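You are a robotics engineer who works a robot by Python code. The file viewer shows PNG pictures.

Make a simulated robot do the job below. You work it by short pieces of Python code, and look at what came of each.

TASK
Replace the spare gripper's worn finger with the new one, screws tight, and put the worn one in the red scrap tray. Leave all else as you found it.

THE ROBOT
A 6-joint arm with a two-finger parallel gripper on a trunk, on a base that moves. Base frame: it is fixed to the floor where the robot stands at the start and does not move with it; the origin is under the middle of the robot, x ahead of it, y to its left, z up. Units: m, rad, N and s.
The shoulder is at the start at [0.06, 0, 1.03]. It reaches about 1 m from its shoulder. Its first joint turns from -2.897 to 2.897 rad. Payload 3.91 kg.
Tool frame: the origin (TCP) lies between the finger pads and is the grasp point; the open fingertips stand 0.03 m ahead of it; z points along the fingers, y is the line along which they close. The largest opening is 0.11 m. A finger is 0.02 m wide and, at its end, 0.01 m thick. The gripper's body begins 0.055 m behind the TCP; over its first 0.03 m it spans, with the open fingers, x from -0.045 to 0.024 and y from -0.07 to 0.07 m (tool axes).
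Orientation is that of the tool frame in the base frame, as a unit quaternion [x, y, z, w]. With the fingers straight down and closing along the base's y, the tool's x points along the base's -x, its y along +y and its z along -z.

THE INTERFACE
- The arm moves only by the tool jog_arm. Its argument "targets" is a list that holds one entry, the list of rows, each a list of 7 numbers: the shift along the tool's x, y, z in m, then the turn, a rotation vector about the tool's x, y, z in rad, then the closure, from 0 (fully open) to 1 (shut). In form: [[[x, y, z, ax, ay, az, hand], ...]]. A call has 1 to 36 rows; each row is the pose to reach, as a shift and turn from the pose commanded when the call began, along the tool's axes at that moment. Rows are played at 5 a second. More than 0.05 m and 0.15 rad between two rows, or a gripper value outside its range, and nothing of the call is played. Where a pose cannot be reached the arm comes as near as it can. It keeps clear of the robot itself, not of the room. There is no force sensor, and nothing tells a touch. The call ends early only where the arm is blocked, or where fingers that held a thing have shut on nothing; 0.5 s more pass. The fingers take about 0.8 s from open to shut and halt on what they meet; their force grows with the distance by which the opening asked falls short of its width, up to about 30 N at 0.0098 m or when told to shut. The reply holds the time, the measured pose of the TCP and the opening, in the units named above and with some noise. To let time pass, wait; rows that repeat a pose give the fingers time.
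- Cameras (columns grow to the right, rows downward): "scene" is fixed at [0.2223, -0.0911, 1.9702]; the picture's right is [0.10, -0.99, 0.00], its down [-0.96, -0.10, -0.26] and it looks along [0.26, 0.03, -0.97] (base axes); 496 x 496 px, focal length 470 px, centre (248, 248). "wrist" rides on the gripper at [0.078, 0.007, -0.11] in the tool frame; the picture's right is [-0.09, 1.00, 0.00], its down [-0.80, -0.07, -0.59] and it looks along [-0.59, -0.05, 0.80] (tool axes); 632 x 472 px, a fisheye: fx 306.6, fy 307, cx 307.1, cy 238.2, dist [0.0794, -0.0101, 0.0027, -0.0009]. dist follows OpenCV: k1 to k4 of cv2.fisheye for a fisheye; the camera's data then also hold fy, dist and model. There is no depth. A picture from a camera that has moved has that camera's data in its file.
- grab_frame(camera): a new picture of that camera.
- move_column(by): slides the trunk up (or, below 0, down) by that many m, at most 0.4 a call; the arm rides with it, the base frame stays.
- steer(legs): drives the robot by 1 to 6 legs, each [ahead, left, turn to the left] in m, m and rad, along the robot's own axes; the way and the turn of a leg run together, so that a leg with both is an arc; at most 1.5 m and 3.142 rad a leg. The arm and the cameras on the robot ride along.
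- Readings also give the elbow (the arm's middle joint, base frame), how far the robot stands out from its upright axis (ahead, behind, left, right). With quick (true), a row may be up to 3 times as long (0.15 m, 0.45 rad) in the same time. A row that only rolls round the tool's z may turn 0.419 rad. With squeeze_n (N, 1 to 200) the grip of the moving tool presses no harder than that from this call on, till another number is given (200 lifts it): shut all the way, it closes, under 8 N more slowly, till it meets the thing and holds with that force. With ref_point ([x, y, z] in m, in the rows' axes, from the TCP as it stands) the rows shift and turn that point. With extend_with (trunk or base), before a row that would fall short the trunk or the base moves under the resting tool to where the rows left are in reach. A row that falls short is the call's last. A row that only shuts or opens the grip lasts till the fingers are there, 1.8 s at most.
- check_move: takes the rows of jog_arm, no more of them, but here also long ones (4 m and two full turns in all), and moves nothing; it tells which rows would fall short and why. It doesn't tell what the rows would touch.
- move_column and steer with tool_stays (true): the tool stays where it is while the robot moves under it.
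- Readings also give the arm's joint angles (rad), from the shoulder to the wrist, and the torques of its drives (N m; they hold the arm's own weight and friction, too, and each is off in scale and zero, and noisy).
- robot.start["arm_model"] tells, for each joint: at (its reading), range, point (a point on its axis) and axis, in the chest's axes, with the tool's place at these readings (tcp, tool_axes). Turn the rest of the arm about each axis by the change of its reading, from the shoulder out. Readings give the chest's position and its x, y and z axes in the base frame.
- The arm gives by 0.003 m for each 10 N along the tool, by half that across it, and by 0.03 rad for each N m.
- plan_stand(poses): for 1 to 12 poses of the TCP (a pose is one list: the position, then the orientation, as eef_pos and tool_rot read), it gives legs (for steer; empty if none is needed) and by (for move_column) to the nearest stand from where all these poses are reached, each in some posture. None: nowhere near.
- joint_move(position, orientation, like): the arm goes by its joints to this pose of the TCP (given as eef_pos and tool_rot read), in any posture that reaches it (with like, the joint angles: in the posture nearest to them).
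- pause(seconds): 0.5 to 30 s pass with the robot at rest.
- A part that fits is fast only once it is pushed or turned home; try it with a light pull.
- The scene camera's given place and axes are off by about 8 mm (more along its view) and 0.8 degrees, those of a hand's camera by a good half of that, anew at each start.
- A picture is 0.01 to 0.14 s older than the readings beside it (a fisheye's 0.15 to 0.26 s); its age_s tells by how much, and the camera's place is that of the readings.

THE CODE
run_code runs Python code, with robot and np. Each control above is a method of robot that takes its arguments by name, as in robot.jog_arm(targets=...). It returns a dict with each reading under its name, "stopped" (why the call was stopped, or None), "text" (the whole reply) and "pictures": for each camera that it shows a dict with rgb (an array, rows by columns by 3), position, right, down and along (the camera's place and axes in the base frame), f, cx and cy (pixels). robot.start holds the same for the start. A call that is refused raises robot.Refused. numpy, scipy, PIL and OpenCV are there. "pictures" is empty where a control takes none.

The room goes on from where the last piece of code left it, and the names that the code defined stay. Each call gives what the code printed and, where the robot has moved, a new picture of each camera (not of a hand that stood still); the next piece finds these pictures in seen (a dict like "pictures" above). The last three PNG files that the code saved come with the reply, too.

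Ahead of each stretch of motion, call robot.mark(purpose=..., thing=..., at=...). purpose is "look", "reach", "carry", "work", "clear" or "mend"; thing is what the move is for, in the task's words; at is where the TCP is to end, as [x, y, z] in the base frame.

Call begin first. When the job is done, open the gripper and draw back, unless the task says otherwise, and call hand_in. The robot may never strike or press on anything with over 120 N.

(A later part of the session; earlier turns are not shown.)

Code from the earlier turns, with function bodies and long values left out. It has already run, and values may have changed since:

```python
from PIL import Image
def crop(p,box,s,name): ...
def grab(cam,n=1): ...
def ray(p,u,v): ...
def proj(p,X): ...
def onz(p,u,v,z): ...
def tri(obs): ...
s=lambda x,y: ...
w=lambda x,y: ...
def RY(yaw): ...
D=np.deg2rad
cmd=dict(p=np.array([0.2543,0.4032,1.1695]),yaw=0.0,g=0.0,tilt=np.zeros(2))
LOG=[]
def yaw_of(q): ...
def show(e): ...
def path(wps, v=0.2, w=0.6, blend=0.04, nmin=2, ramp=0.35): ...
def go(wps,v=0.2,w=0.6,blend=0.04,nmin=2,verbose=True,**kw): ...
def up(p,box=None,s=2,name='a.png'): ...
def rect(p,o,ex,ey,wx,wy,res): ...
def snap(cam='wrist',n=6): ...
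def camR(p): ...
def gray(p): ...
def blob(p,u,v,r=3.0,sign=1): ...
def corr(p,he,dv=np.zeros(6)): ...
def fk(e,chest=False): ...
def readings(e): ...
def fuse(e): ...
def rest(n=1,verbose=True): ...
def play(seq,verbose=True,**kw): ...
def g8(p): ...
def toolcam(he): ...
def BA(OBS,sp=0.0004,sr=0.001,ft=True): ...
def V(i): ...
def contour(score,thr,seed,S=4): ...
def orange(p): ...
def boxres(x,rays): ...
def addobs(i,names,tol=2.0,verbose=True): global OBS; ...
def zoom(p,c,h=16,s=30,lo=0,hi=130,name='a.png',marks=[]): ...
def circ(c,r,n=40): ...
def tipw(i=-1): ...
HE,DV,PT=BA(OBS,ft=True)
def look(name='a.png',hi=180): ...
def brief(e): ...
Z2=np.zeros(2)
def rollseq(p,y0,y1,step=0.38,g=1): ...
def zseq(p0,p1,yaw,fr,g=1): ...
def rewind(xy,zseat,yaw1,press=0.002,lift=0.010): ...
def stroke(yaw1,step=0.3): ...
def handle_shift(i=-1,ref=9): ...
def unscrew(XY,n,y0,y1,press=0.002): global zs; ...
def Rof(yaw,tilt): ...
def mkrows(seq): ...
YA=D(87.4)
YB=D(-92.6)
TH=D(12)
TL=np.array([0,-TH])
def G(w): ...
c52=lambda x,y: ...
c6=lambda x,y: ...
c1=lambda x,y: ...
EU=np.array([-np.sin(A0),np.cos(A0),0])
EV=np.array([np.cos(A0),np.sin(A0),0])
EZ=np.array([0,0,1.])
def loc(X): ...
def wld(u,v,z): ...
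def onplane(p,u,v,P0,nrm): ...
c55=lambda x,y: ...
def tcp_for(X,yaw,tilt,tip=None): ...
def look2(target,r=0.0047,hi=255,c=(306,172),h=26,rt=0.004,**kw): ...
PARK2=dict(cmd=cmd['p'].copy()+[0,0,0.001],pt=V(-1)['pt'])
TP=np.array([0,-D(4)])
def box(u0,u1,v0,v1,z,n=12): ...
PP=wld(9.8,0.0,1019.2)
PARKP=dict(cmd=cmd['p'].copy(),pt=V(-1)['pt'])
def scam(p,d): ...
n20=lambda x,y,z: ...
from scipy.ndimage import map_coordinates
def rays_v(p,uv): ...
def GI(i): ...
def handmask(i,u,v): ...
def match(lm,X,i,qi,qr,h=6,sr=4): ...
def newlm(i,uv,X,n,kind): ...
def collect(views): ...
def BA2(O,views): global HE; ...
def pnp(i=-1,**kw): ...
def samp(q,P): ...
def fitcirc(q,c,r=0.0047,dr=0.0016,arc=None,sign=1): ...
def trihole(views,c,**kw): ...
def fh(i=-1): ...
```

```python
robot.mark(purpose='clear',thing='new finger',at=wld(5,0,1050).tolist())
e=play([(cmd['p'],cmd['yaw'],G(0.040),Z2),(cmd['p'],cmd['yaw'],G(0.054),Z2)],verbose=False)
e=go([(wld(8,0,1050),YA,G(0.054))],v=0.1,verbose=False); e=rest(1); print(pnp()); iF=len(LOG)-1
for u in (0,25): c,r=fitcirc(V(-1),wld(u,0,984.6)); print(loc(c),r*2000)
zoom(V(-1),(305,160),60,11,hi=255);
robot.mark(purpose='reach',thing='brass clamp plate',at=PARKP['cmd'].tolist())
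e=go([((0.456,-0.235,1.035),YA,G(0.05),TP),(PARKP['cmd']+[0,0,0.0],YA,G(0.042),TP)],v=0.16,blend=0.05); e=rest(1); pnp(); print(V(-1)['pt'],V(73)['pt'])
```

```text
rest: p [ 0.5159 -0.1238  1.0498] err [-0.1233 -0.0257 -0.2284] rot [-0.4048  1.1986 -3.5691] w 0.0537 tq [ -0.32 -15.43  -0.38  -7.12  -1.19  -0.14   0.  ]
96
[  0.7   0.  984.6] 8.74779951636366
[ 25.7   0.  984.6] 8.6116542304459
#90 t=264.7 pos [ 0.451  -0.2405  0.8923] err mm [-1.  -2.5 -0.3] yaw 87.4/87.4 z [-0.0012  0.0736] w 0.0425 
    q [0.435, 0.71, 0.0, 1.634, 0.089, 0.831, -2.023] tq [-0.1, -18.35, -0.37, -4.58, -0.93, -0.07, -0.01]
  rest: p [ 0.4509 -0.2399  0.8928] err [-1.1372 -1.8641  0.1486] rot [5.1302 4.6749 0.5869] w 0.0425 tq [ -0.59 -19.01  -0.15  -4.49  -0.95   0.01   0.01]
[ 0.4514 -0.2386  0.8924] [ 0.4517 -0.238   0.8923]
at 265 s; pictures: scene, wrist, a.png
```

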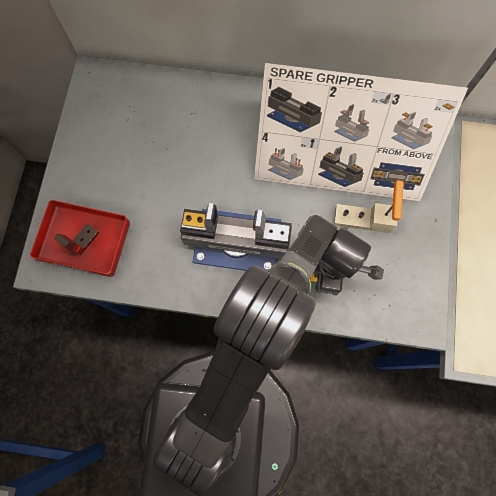

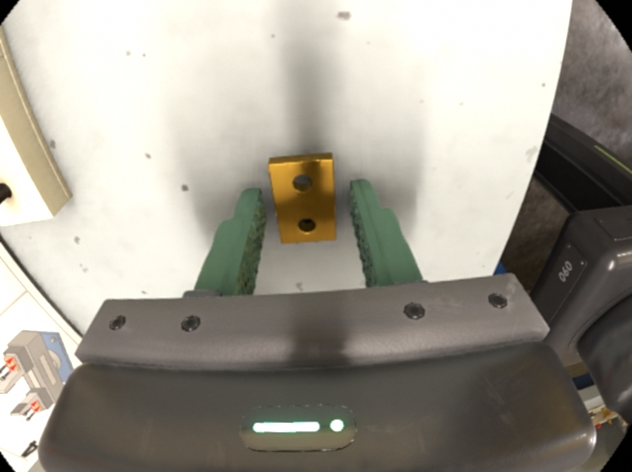

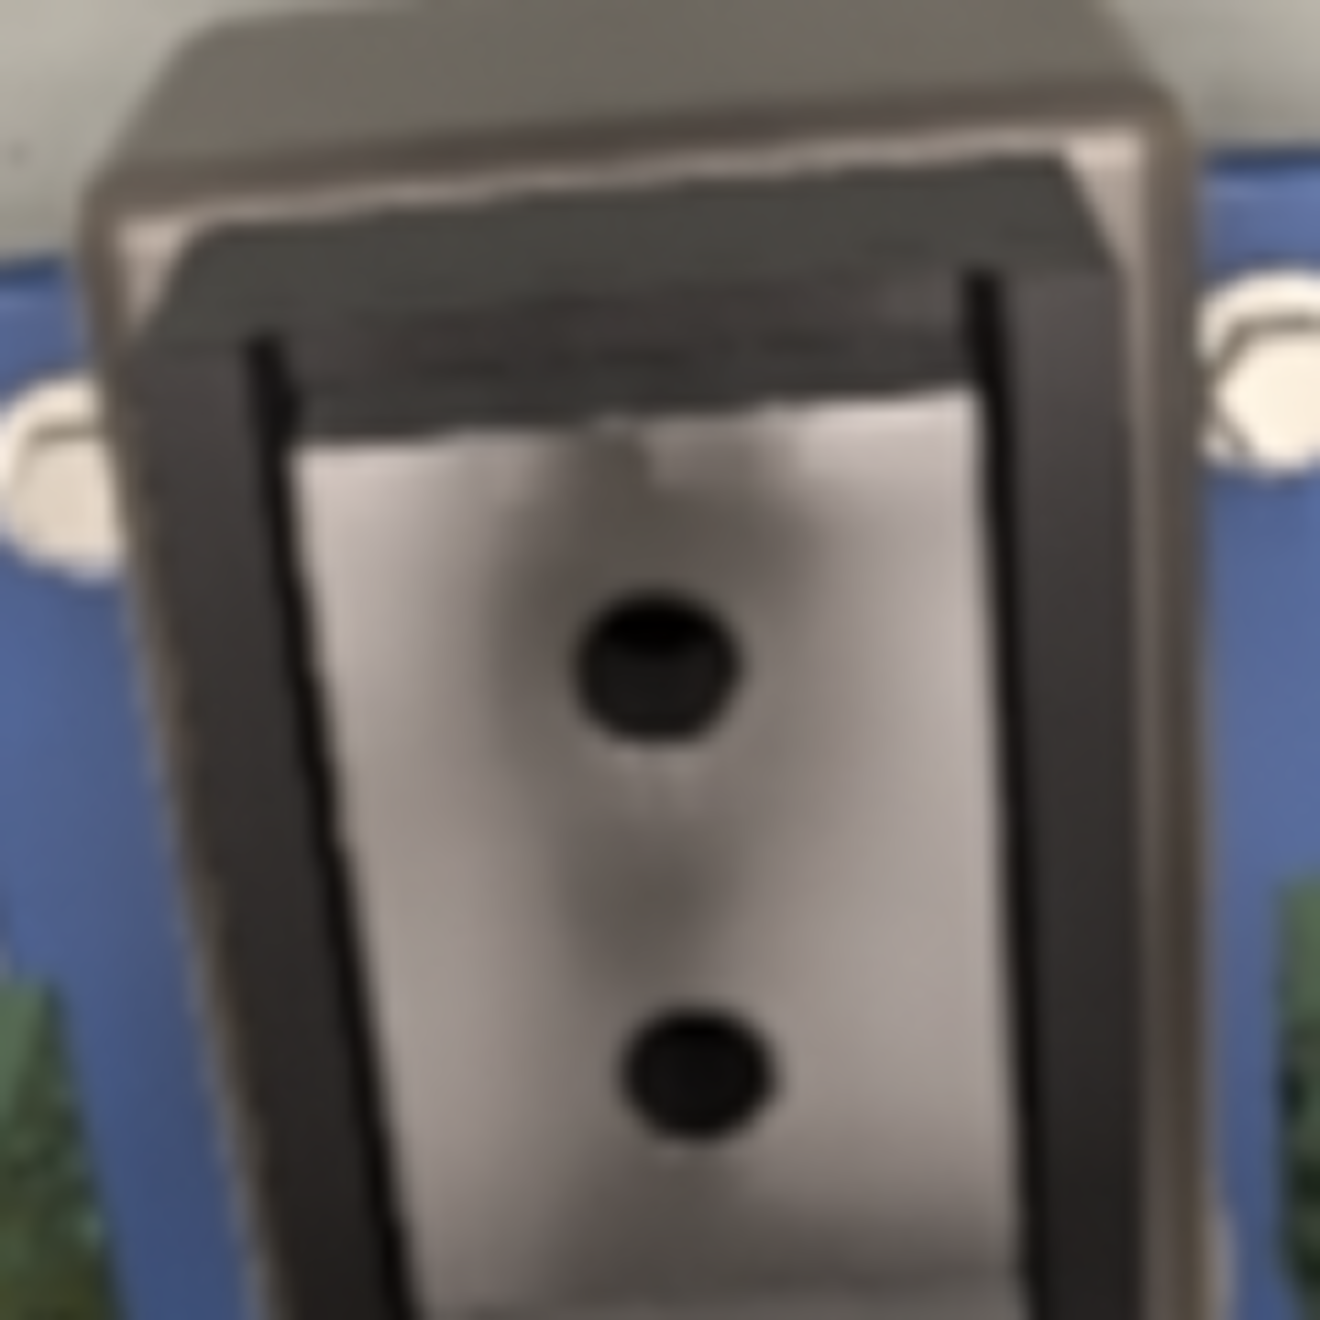

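```python
e=play([(cmd['p'],YA,1.0,TP)])
assert 0.027<e['grip_width']<0.031
robot.mark(purpose='carry',thing='brass clamp plate onto the new finger',at=PP.tolist())
e=go([((0.456,-0.235,1.04),None,1),(wld(0,0,1045),None,1),(wld(9.0,0.3,1025),None,1)],v=0.16,blend=0.04); e=rest(1); print(pnp(),loc(V(-1)['pt']),loc(V(70)['pt']))
a=zoom(V(70),(306,195),55,7,hi=200,name=None); b=zoom(V(-1),(306,195),55,7,hi=200,name=None); Image.fromarray(np.hstack([a,b])).save('a.png')
```

```text
#91 t=266.3 pos [ 0.4526 -0.2383  0.8926] err mm [ 0.6 -0.3 -0. ] yaw 87.5/87.4 z [0.003 0.072] w 0.0298 
    q [0.435, 0.707, 0.0, 1.637, 0.089, 0.824, -2.021] tq [0.18, -18.58, -0.34, -4.88, -0.95, -0.15, 0.02]
#92 t=269.1 pos [ 0.5163 -0.1226  1.0237] err mm [-0.1  0.2 -1.3] yaw 87.5/87.4 z [0.0029 0.0692] w 0.0298 
    q [0.157, 0.51, 0.0, 1.492, 0.077, 1.148, -1.714] tq [-0.84, -15.85, -0.34, -7.66, -1.04, -0.09, 0.09]
  rest: p [ 0.5161 -0.1231  1.0245] err [-0.347  -0.3084 -0.4738] rot [ 0.9393 -0.0628  0.3746] w 0.0298 tq [  0.04 -16.43  -0.54  -7.23  -1.17  -0.06  -0.03]
69 [   8.7    0.3 1024.9] [  10.3   -0.2 1018.6]
at 270 s; pictures: scene, wrist, a.png
```

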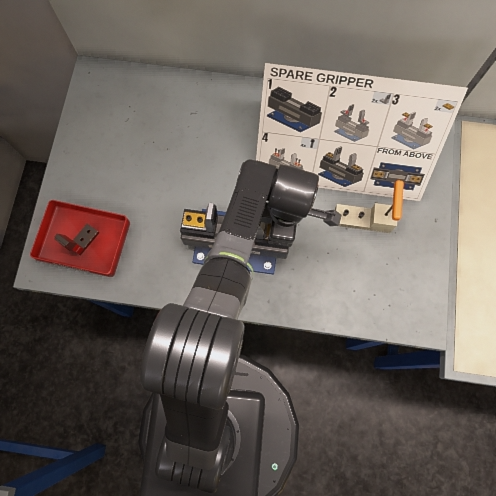

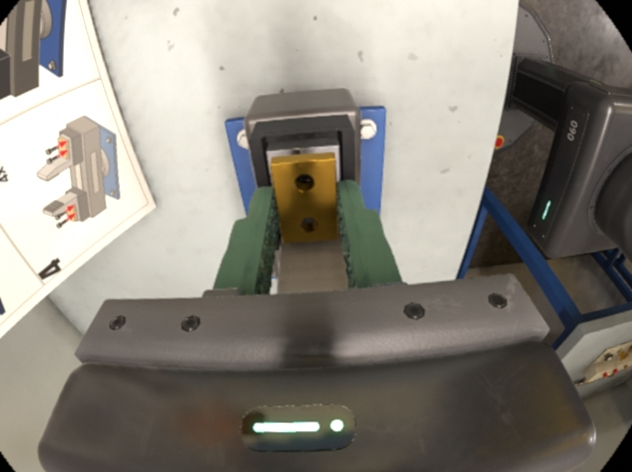

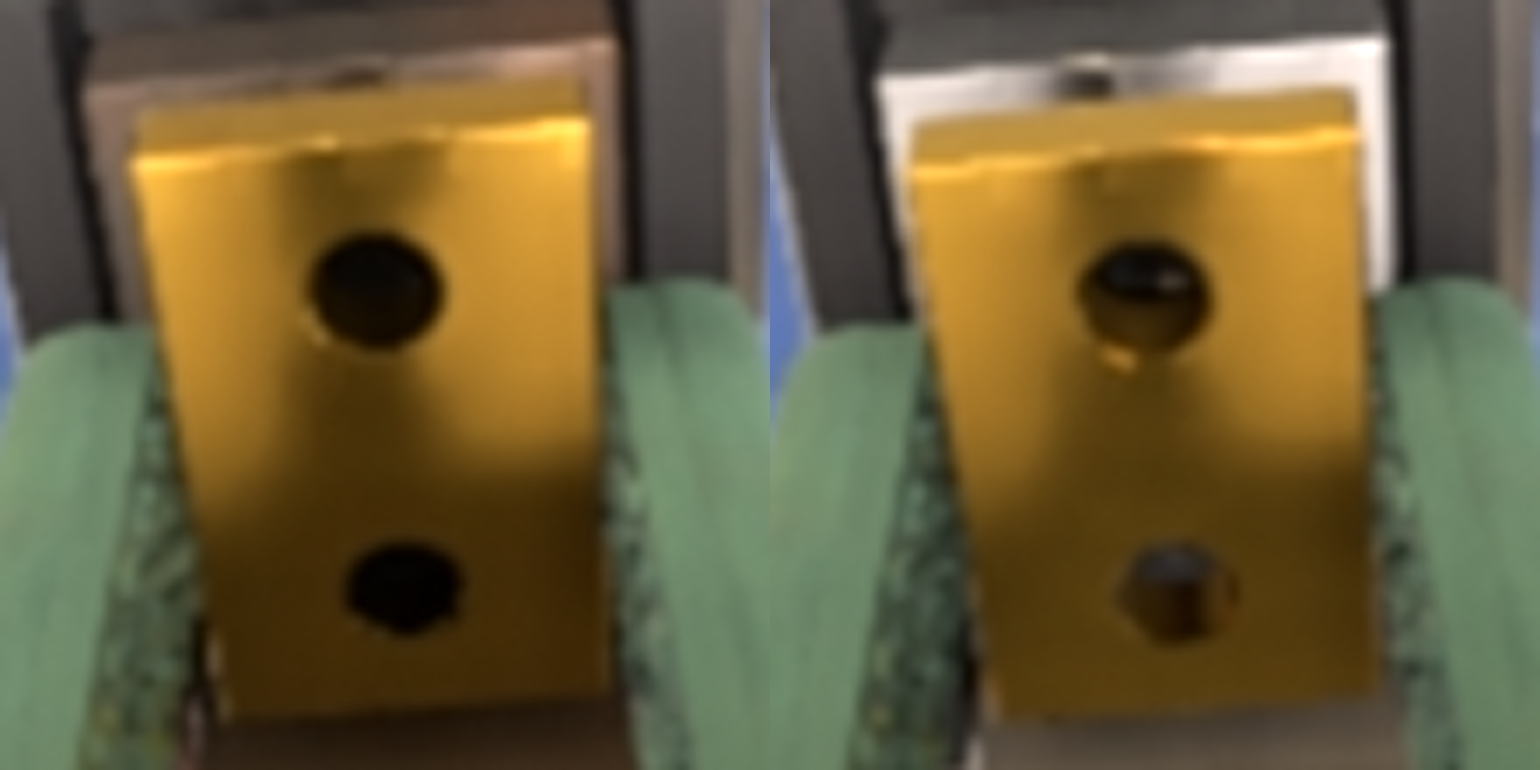

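```python
def plateholes(i=-1,dz=25.0,z=None):
    q=V(i); L=loc(q['pt']); z=z or L[2]-dz; out=[]
    for du in (-10,15):
        c,r=fitcirc(q,wld(L[0]+du,L[1],z),r=0.0044,dr=0.0012); out.append(np.r_[loc(c),round(r*2000,1)])
    return np.array(out)
print(plateholes(70,z=993.3),plateholes(69,z=993.3)); h=plateholes(); print(h)
c=loc(cmd['p']); u_=c[0]+0.05-h[0,0]; v_=c[1]+0.1-h[0,1]
e=go([(wld(u_,v_,1022),None,1),(wld(u_,v_,1019.5),None,1)],v=0.012,verbose=False); e=rest(1); print(pnp(),loc(V(-1)['pt'])); print(plateholes())
```

```text
[[ -1.1  -0.7 993.3   9.1]
 [ 24.1  -0.4 993.3   8.5]] [[ -0.5  -0.5 993.3   9. ]
 [ 24.5  -0.3 993.3   8.5]]
[[ -2.4   0.  999.9   8.8]
 [ 22.8  -0.3 999.9   9. ]]
  rest: p [ 0.5173 -0.1207  1.019 ] err [ 0.6439 -0.3064 -0.5007] rot [ 1.2383 -1.3582  1.3254] w 0.0298 tq [  0.38 -15.27  -0.57  -5.72  -1.13   0.26   0.05]
67 [  10.7    0.7 1019.1]
[[ -0.4   0.5 994.1   8.9]
 [ 24.7   0.3 994.1   8.5]]
at 271 s; pictures: scene, wrist
```

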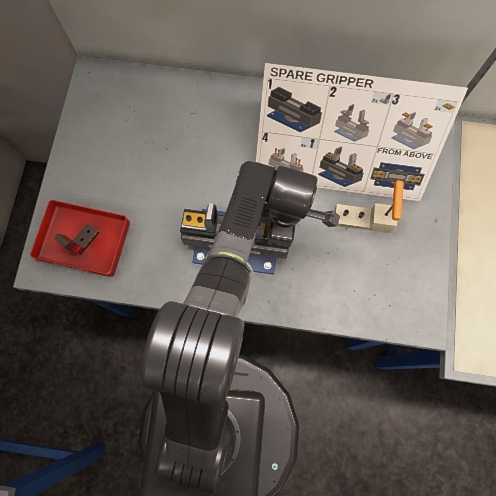

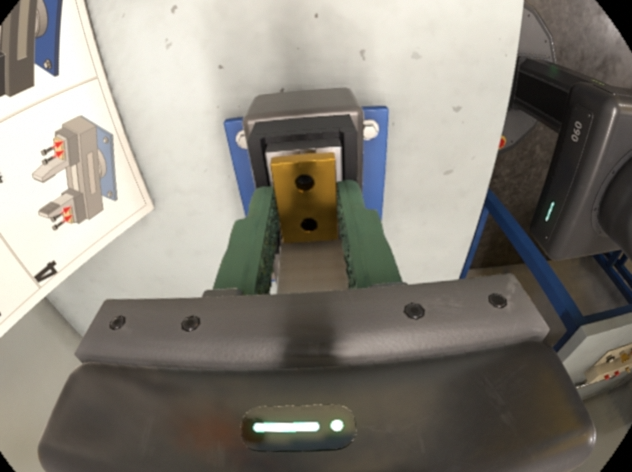

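```python
e=play([(wld(u_,v_-0.4,1019.5),cmd['yaw'],1,TP),(wld(u_,v_-0.4,1019.1),cmd['yaw'],1,TP),(wld(u_,v_-0.4,1018.3),cmd['yaw'],1,TP)],verbose=False); e=rest(1); print(pnp(),loc(V(-1)['pt'])); print(plateholes(z=993.3))
zoom(V(-1),(306,195),55,12,hi=200);
```

```text
rest: p [ 0.5164 -0.1207  1.0183] err [ 0.1539 -0.3561 -0.0192] rot [ 1.2475 -1.8639  0.6465] w 0.0298 tq [ -0.28 -15.18  -0.51  -5.75  -0.92   0.18   0.  ]
67 [  10.9   -0.3 1019.1]
[[  0.2  -0.5 993.3   8.9]
 [ 25.5  -0.6 993.3   8.6]]
at 273 s; pictures: scene, wrist, a.png
```

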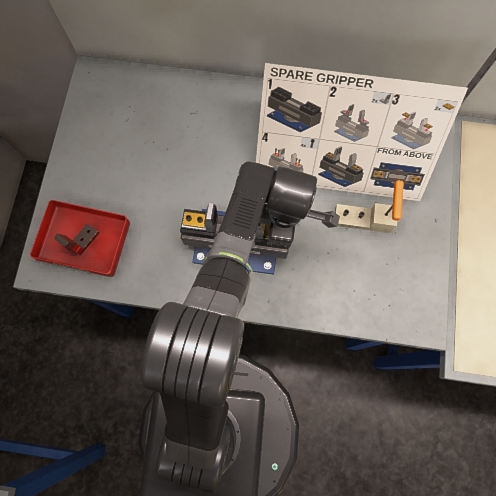

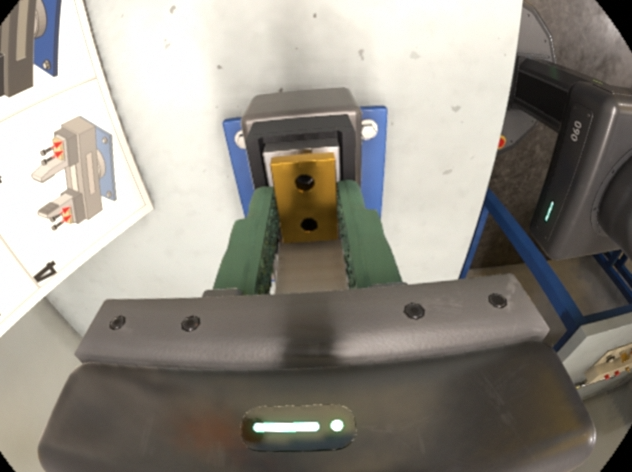

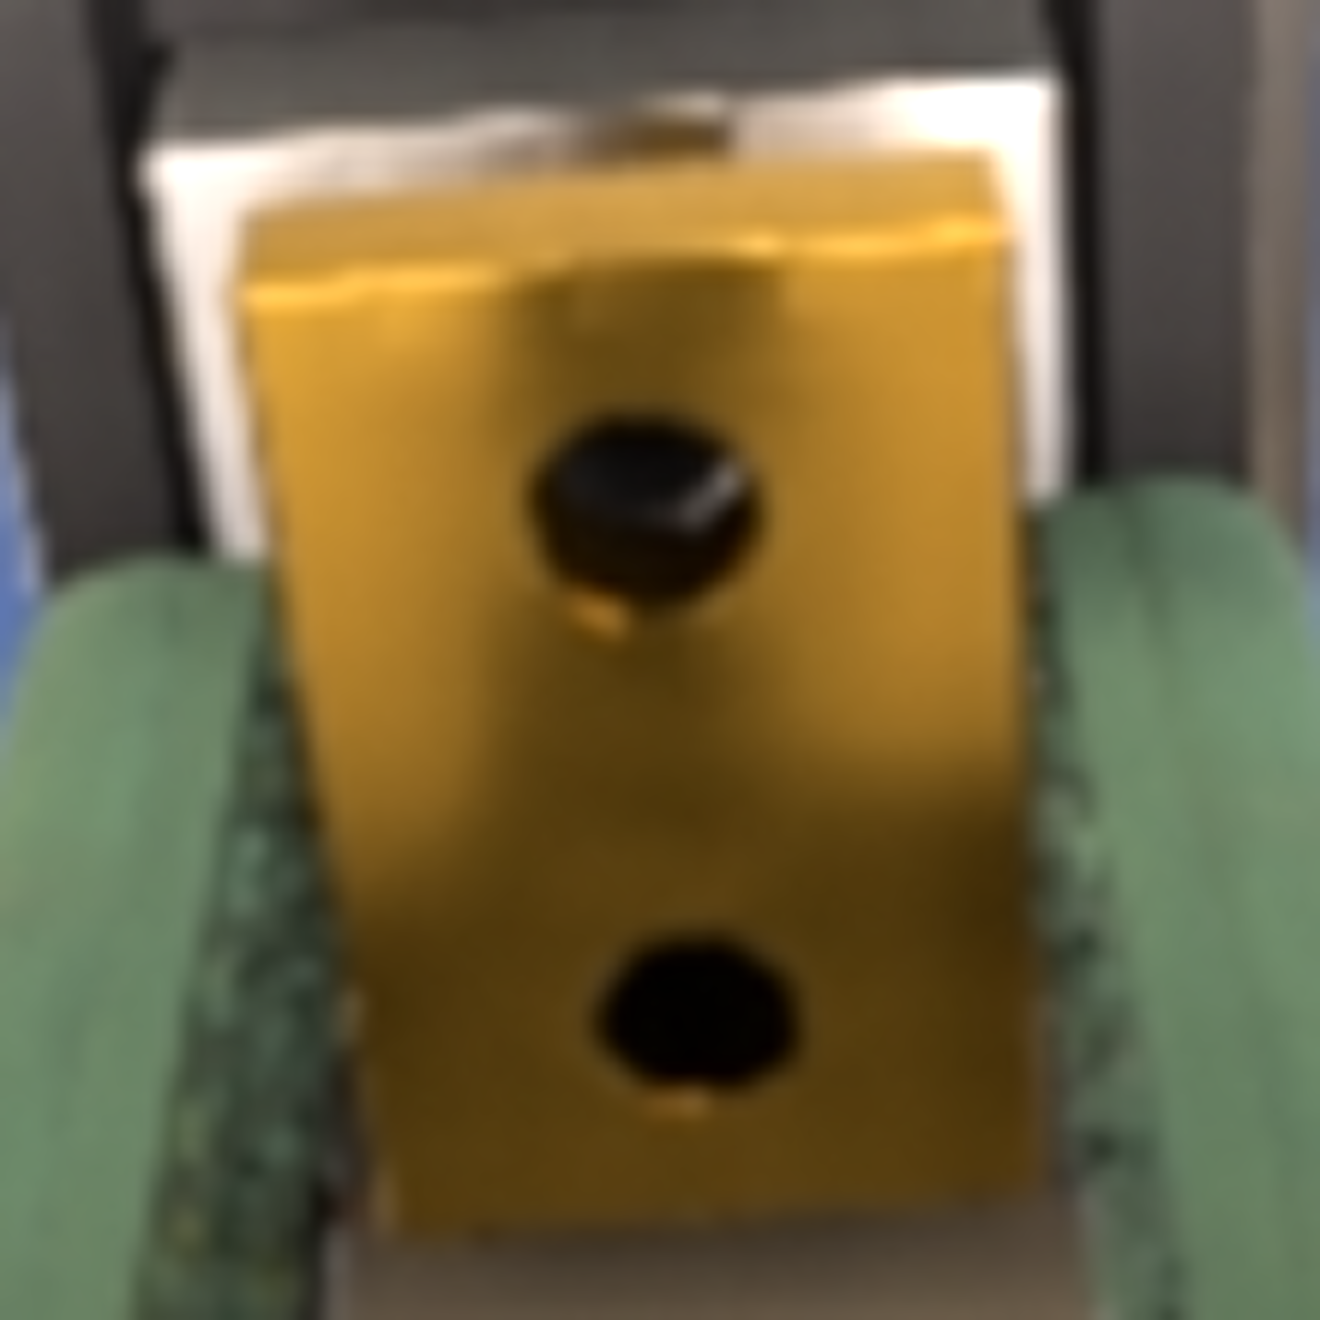

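```python
e=play([(wld(u_-0.15,v_+0.05,1018.8),cmd['yaw'],1,TP)],verbose=False); e=rest(1); print(pnp(),loc(V(-1)['pt'])); print(plateholes(z=993.3))
def edges(i,z,us,v0,dv=1.5,sgn=1):
    out=[]
    for s_ in (-1,1):
        vs=np.linspace(s_*(v0-dv),s_*(v0+dv),121); g=samp(V(i),np.array([[wld(u,v,z) for v in vs] for u in us])).mean(0); out.append(vs[(-sgn*np.gradient(g)).argmax()])
    return np.array(out),np.mean(out)
def endedge(i,z,vs,u0,du=2):
    us=np.linspace(u0-du,u0+du,161); g=samp(V(i),np.array([[wld(u,v,z) for u in us] for v in vs])).mean(0); return us[np.gradient(g).argmax()]
for i in (iF,92,-1): print('foot',edges(i,985.5,np.arange(-12,-4),18),endedge(i,985.5,np.r_[-16:-8,8:16],-14))
```

```text
rest: p [ 0.517  -0.1209  1.0191] err [ 0.2931 -0.4075  0.2781] rot [ 0.3031 -0.5995  1.1017] w 0.0298 tq [ -0.3  -15.45  -0.74  -6.91  -1.09  -0.38  -0.02]
67 [  11.1    0.1 1019.1]
[[  0.4  -0.2 993.3   9. ]
 [ 25.8  -0.3 993.3   8.5]]
foot (array([-18.05,  18.1 ]), np.float64(0.025000000000000355)) -13.775
foot (array([-17.925,  18.2  ]), np.float64(0.1374999999999993)) -13.825
foot (array([-17.8,  18.2]), np.float64(0.1999999999999993)) -13.675
at 274 s; pictures: scene, wrist
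```

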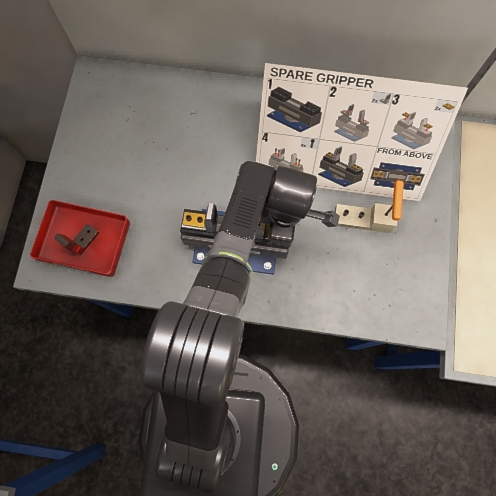

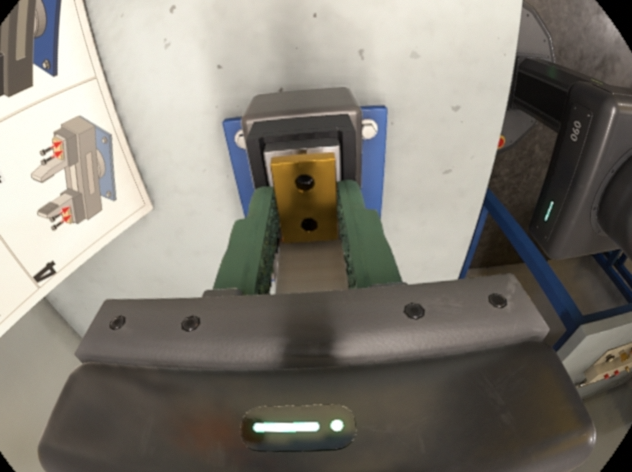

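```python
robot.mark(purpose='clear',thing='brass clamp plate',at=wld(5,0,1050).tolist())
e=play([(cmd['p'],cmd['yaw'],G(0.034),TP),(cmd['p'],cmd['yaw'],G(0.044),TP)],verbose=False); print(pnp(),plateholes(z=993.3))
robot.mark(purpose='reach',thing='inner screw',at=PARK2['cmd'].tolist())
T=PARK2['cmd']
e=go([(wld(6,0,1058),D(85),G(0.044),TP),((0.57,-0.22,1.06),D(-25),G(0.03),TL),(T+[0,0.003,0.08],YB,G(0.028),TL),(T+[0,0,0.016],YB,G(0.028),TL)],v=0.14,w=0.70,blend=0.02)
e=rest(1); print(pnp(),V(-1)['pt'])
H1=np.array([0.6067,-0.3226,0.8823]);H2=np.array([0.6087,-0.2846,0.8823])
zoom(V(-1),(306,195),55,12,hi=200,marks=[proj(V(-1),circ(H+[0,0,dz],0.0063)) for H in (H1,H2) for dz in (0.0195,0.0112)]);
```

```text
65 [[  0.3  -0.2 993.3   9. ]
 [ 25.6  -0.2 993.3   8.7]]
#97 t=281.1 pos [ 0.608  -0.2814  0.9379] err mm [-1.8 -1.2 -1.3] yaw -92.6/-92.6 z [-0.0157 -0.2022] w 0.0276 
    q [0.302, 0.876, 0.0, 1.197, -0.236, 1.03, 1.429] tq [-0.56, -22.7, 0.45, -6.53, -1.3, -0.17, 0.05]
  rest: p [ 0.6087 -0.2808  0.938 ] err [-1.1004 -0.5886 -1.1612] rot [4.2315 5.451  0.6768] w 0.0276 tq [ -0.13 -23.26  -0.68  -7.02  -1.25  -0.08  -0.01]
41 [ 0.6095 -0.2806  0.9376]
at 282 s; pictures: scene, wrist, a.png
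```

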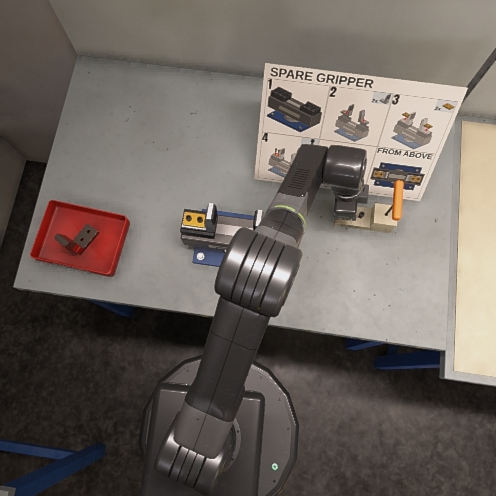

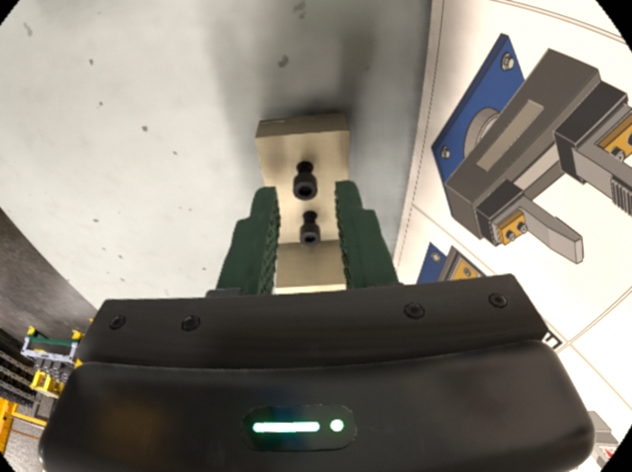

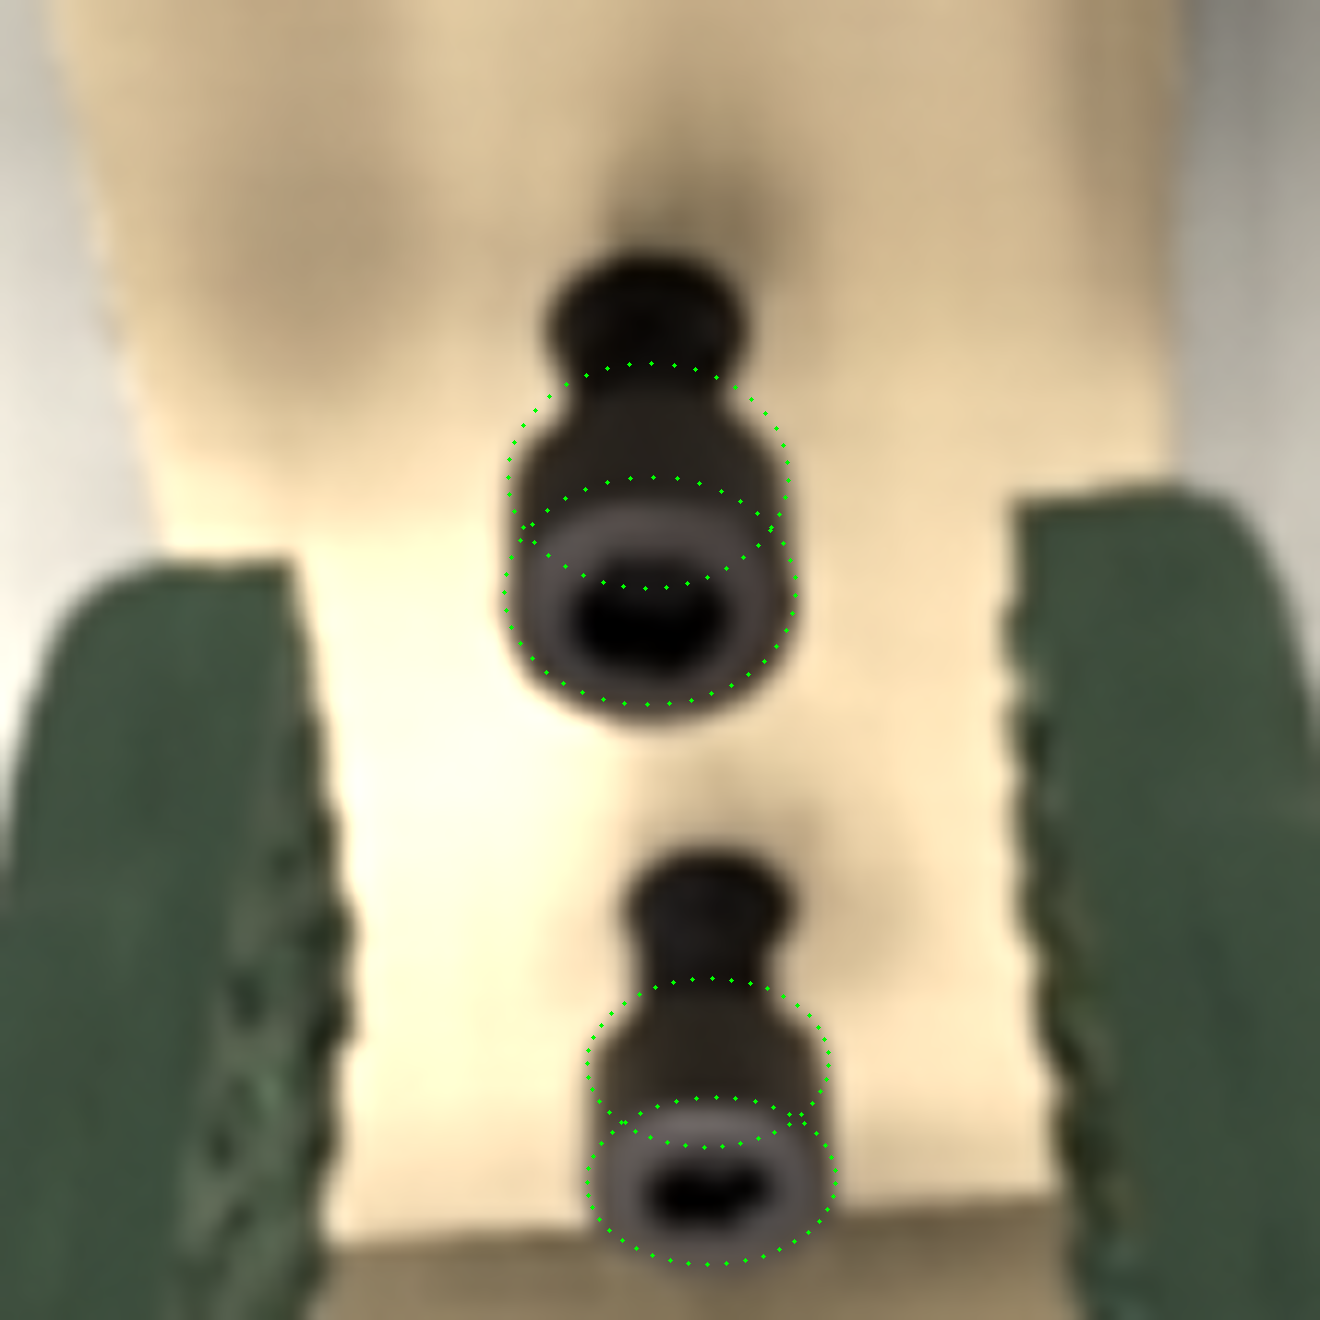

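```python
T=np.array([0.6097,-0.2794,0.9240])
e=play(path([(T,YB,G(0.024))],v=0.05)+[(T,YB,1.0,TL)]); e=rest(1); pnp(); GR3=V(-1); print(GR3['pt'])
robot.mark(purpose='carry',thing='inner screw into its hole',at=wld(19.5,0,1027).tolist())
e=go([(T+[0,0,0.034],None,1)],v=0.06,verbose=False); pnp()
TIP=GR3['Rt'].T@(H2+[0,0,-0.0153]-GR3['pt']); print(TIP)
zoom(V(-1),(306,185),40,15,hi=200,marks=[proj(V(-1),circ(tipw(),0.004,24))]);
```

```text
#98 t=283.3 pos [ 0.6108 -0.2787  0.9229] err mm [ 1.1  0.7 -1.1] yaw -92.6/-92.6 z [-0.0089 -0.2066] w 0.012 
    q [0.3, 0.894, 0.0, 1.215, -0.241, 0.991, 1.443] tq [-0.27, -23.03, -0.02, -5.95, -1.19, -0.2, -0.02]
  rest: p [ 0.6107 -0.2785  0.9227] err [ 1.0066  0.9342 -1.3487] rot [ 0.3988 -0.2579  0.8078] w 0.012 tq [ -0.15 -22.79  -0.86  -6.43  -1.22  -0.1    0.01]
[ 0.6097 -0.2792  0.9229]
[ 0.0062 -0.0008  0.0558]
at 285 s; pictures: scene, wrist, a.png
```

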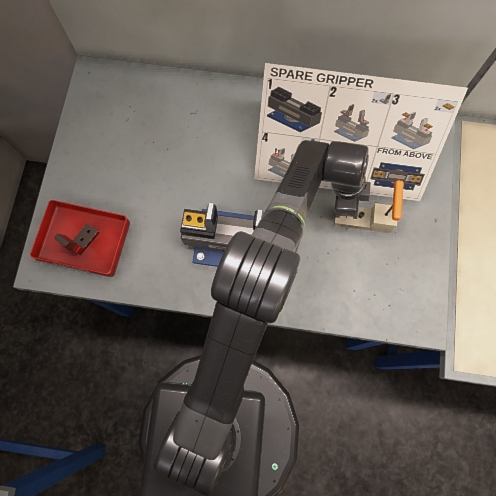

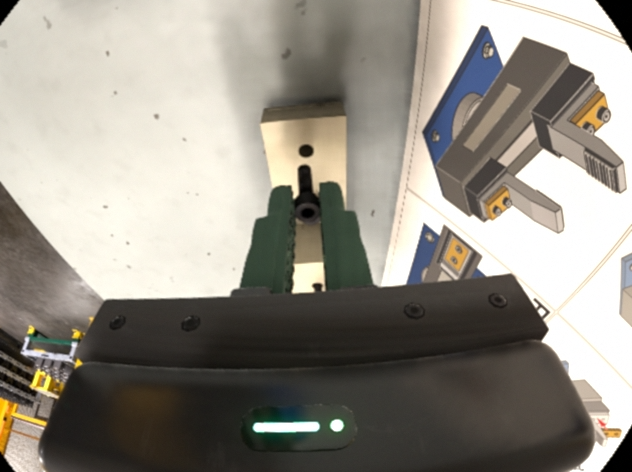

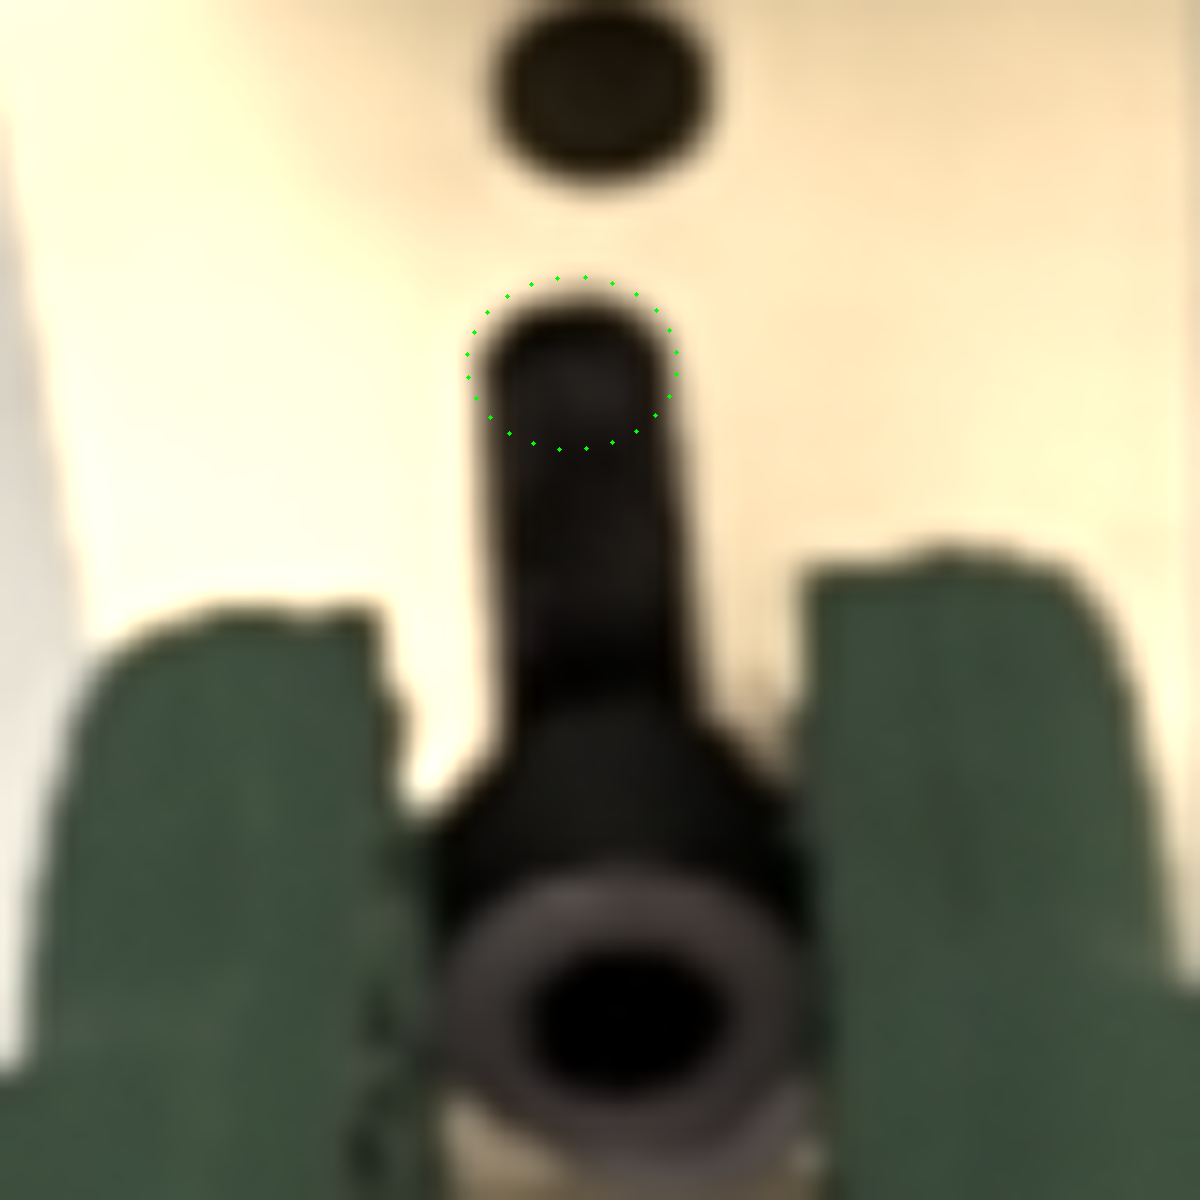

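```python
def screw_in_hand(i,GRv,H):
    g=gray(LOG[i]['W2']); tc=toolcam(HE)
    def row(v,u0=305,h=11):
        us=np.arange(u0-h,u0+h,0.05); s_=map_coordinates(g,[v-0.5+0*us,us-0.5],order=3); d=np.gradient(s_); return us[d.argmin()],us[d.argmax()]
    a=np.mean([row(v) for v in (171,172,173,174)],0); b=np.mean([row(v,306,10) for v in (183,184,185,186)],0)
    vs=np.arange(160,170,0.05); s_=map_coordinates(g,[vs-0.5,a.mean()-0.5+0*vs],order=3); ve=vs[np.gradient(s_).argmin()]
    X=onz(GRv,a.mean()-0.15,ve+5.5,H[2]-0.0153); tip=GRv['Rt'].T@(X-GRv['pt'])
    X2=onplane(GRv,b.mean(),184.5,X,EU); mid=GRv['Rt'].T@(X2-GRv['pt'])
    print('edges',a,b,'end',ve,'tip',tip*1000,'mid',mid*1000,'tip off hole',(X-H)*1000); return tip
TIP=screw_in_hand(len(LOG)-1,GR3,H2)
TS=np.array([TIP[1]/0.031*0.8,-TH]); print(TS)
T=tcp_for(wld(25.0,0,999),YA,TS)+wld(-0.5,0.3,0.5)-wld(0,0,0)
e=go([(np.r_[cmd['p'][:2]+[0,0.004],1.01],YB+0.05,1,TL),((0.565,-0.22,1.075),D(15),1,TL),(T+[0,-0.012,0.018],YA,1,TS),(T,YA,1,TS)],v=0.14,w=0.70,blend=0.02)
e=rest(1)
def look3(u,c=(306,172),h=30):
    n=pnp(); print('  tip',loc(tipw()),'n',n)
    return zoom(V(-1),c,h,int(600/h),hi=200,marks=[proj(V(-1),circ(wld(u,0,993.3),0.0045)),proj(V(-1),circ(tipw(),0.0039,20))])
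look3(25); print(loc(fitcirc(V(-1),wld(0,0,993.3),r=0.0044,dr=0.0012)[0]))
```

```text
edges [297.85   310.8375] [298.7375 312.175 ] end 165.05000000000115 tip [ 5.3623 -0.8492 56.0003] mid [ 2.6595 -0.3501 43.1881] tip off hole [ -0.1018  -0.8632 -15.3   ]
[-0.0219 -0.2094]
#100 t=291.2 pos [ 0.5165 -0.1149  1.0541] err mm [-0.7 -1.2 -1.3] yaw 87.5/87.4 z [-0.0135  0.2099] w 0.012 
    q [0.199, 0.494, 0.0, 1.407, 0.213, 1.3, -1.787] tq [0.08, -16.9, -0.5, -7.55, -0.89, -0.1, -0.02]
  rest: p [ 0.5164 -0.1145  1.054 ] err [-0.8018 -0.7504 -1.381 ] rot [ 2.0403 -0.3249 -0.6865] w 0.012 tq [ -0.31 -16.45  -0.76  -7.84  -1.03   0.01   0.07]
  tip [ 24.3  -0.4 998.9] n 72
[  0.5  -0.4 993.3]
at 292 s; pictures: scene, wrist, a.png
```

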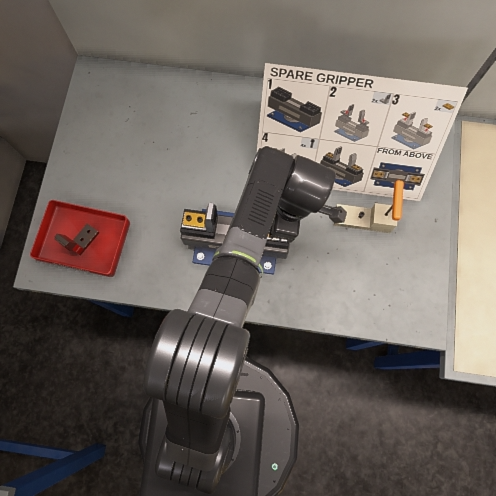

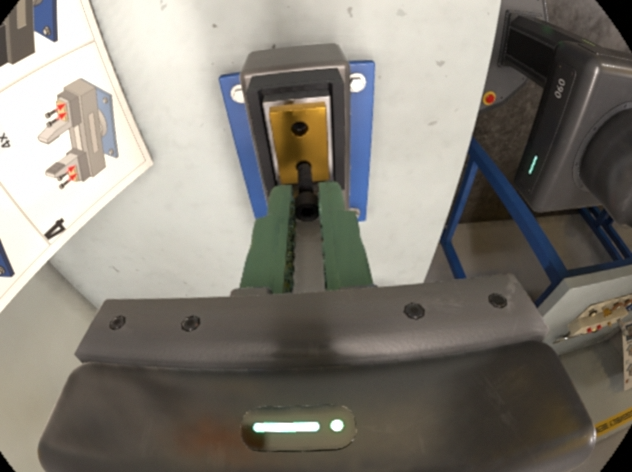

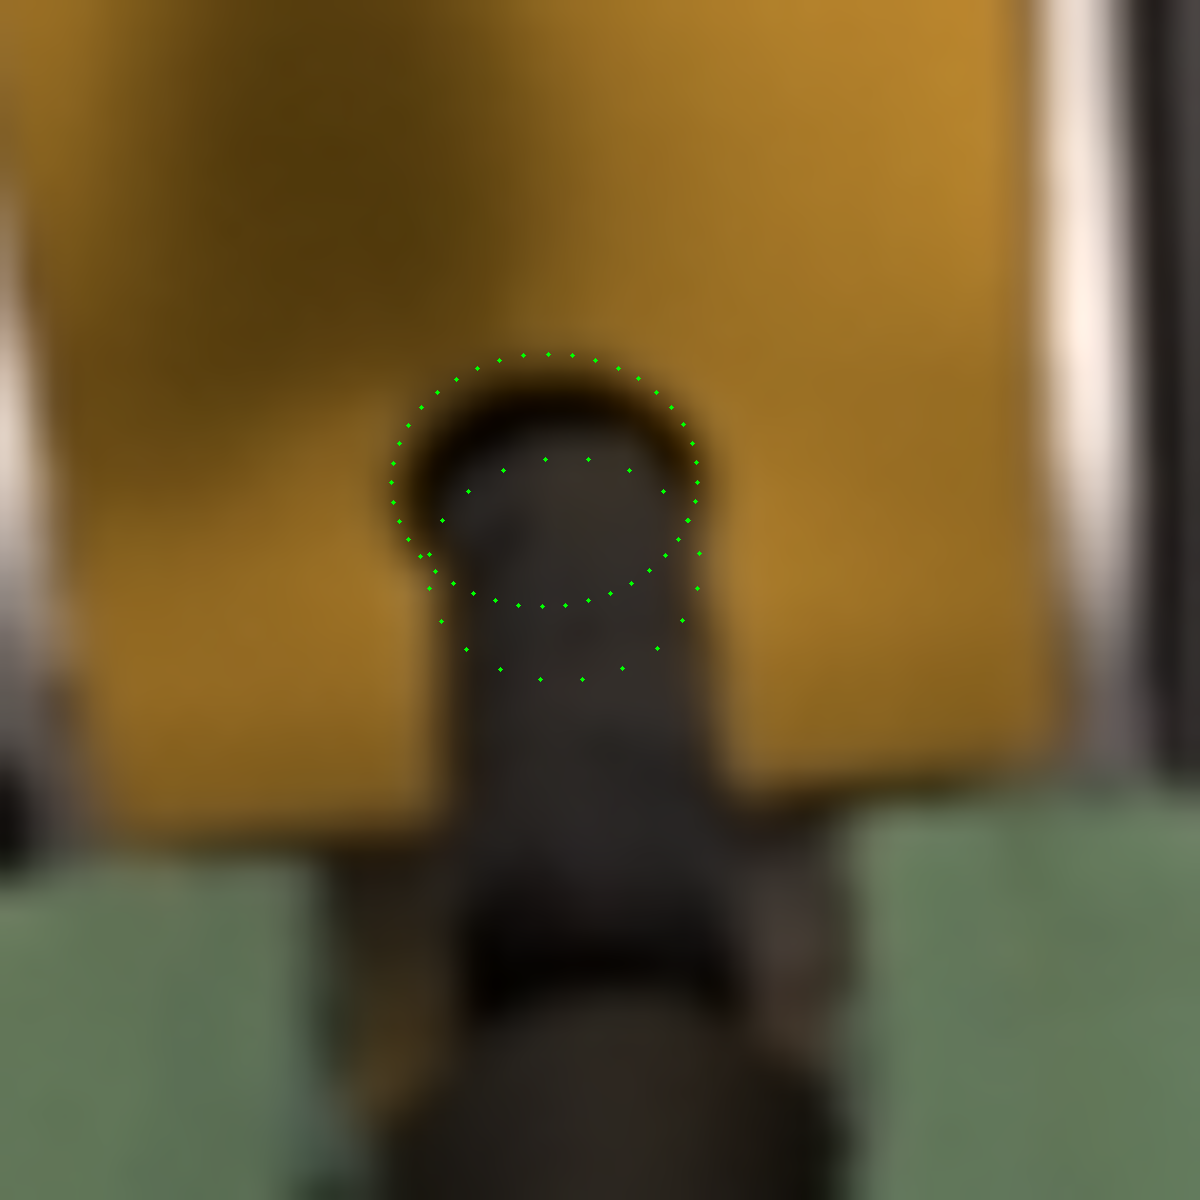

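```python
TIP=np.array([0.0060,-0.00085,0.0558]); L=loc(tipw()); print(L)
def duvz(u,v,z): return (u*EU+v*EV+z*EZ)/1000
e=go([(cmd['p']+duvz(25.2-L[0],-0.1-L[1],-4.0),None,1)],v=0.015,verbose=False); rest(1,False); look3(25.3);
```

```text
[ 23.6  -0.4 999. ]
  tip [ 25.8  -0.6 995.6] n 72
at 293 s; pictures: scene, wrist, a.png
```

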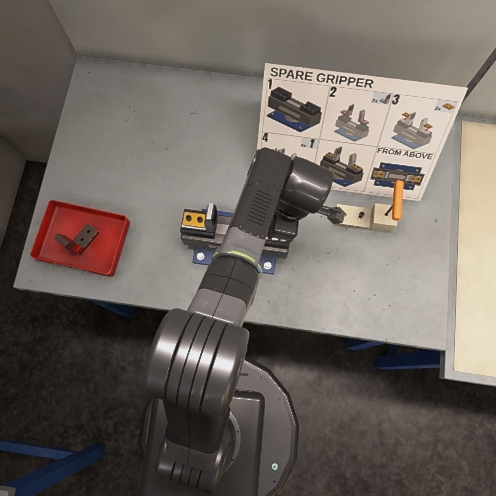

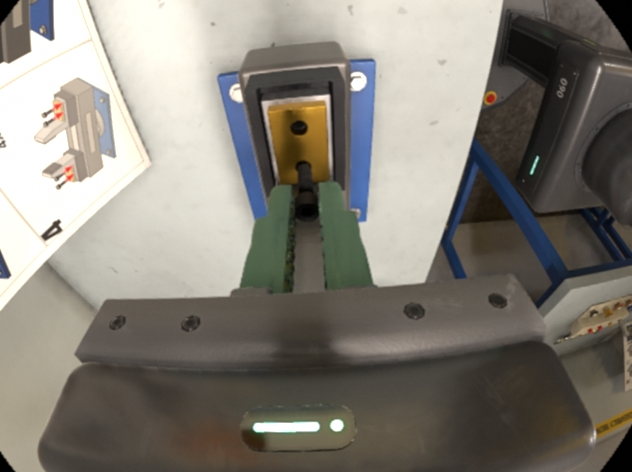

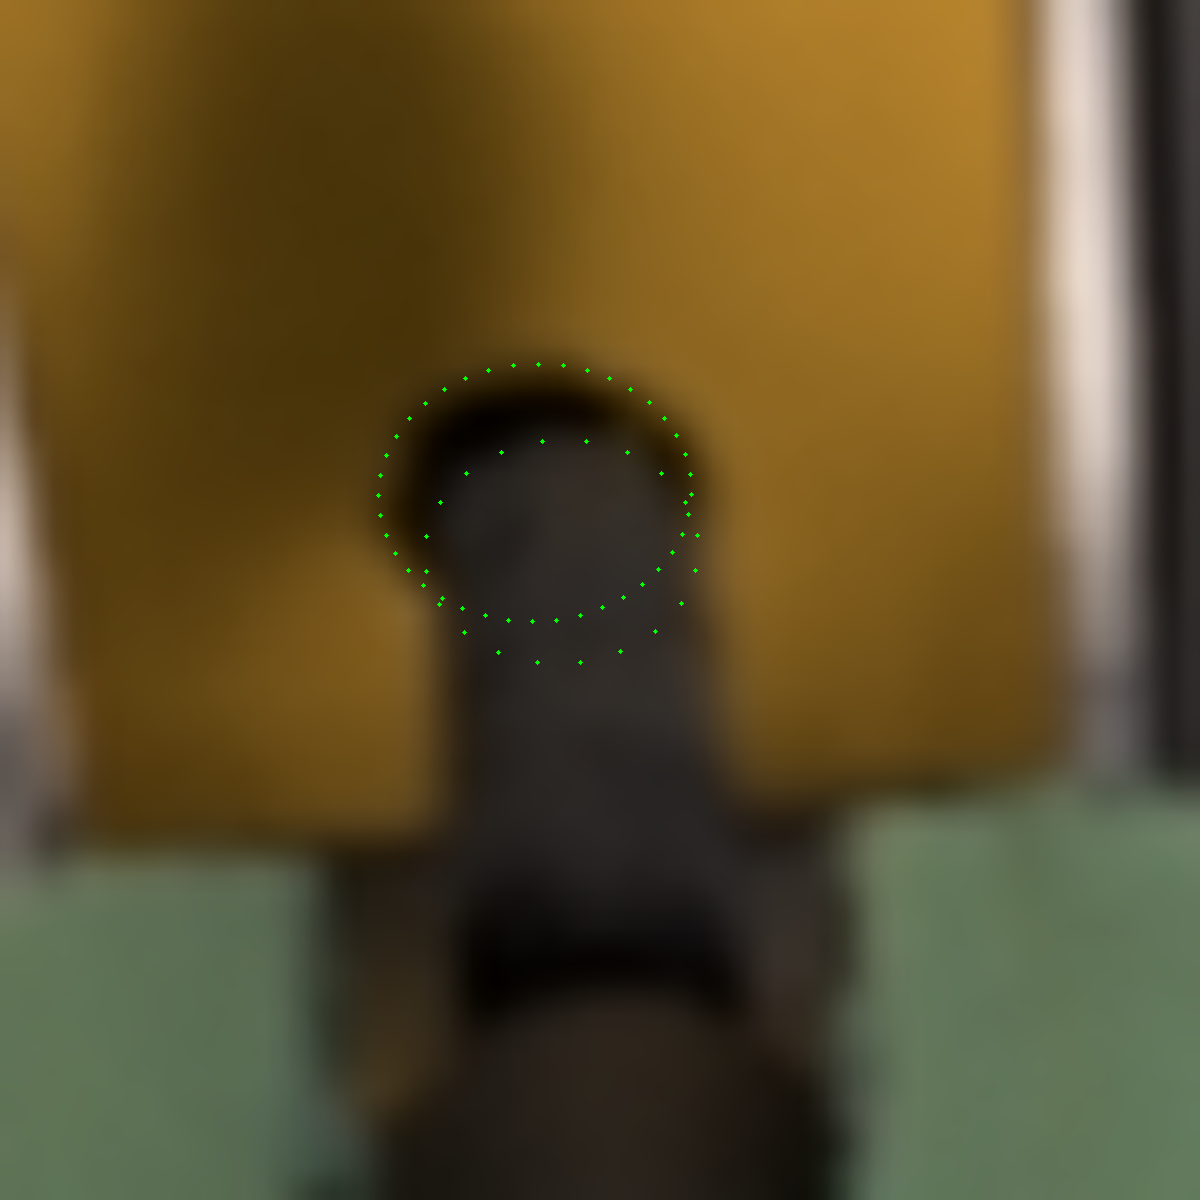

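```python
def feed(u,v,zs_,gain=0.8):
    for z in zs_:
        L=loc(tipw()); du=np.clip((u-L[0])*gain,-.7,.7); dv=np.clip((v-L[1])*gain,-.7,.7)
        e=go([(cmd['p']+duvz(du,dv,-1),None,1),(cmd['p']+duvz(du,dv,z-L[2]),None,1)],v=0.018,verbose=False); rest(1,False); pnp()
        L=loc(tipw()); print('aim',z,'tip',L,'tq',e['joint torques'])
        if L[2]>z+1.3: return False
    return True
print(feed(25.4,0,[989.5,980,970]))
look3(25.3,c=(306,185),h=50);
```

```text
aim 989.5 tip [ 25.4   0.4 989.7] tq [0.72, -17.17, -0.27, -7.06, -0.96, -0.1, -0.03]
aim 980 tip [ 25.3   0.4 979.7] tq [-0.54, -16.53, -0.53, -7.38, -0.84, -0.04, 0.1]
aim 970 tip [ 25.2   0.7 971.3] tq [-0.51, -14.24, -0.15, -5.66, -0.46, 0.12, -0.02]
True
  tip [ 25.2   0.7 971.2] n 70
at 298 s; pictures: scene, wrist, a.png
```

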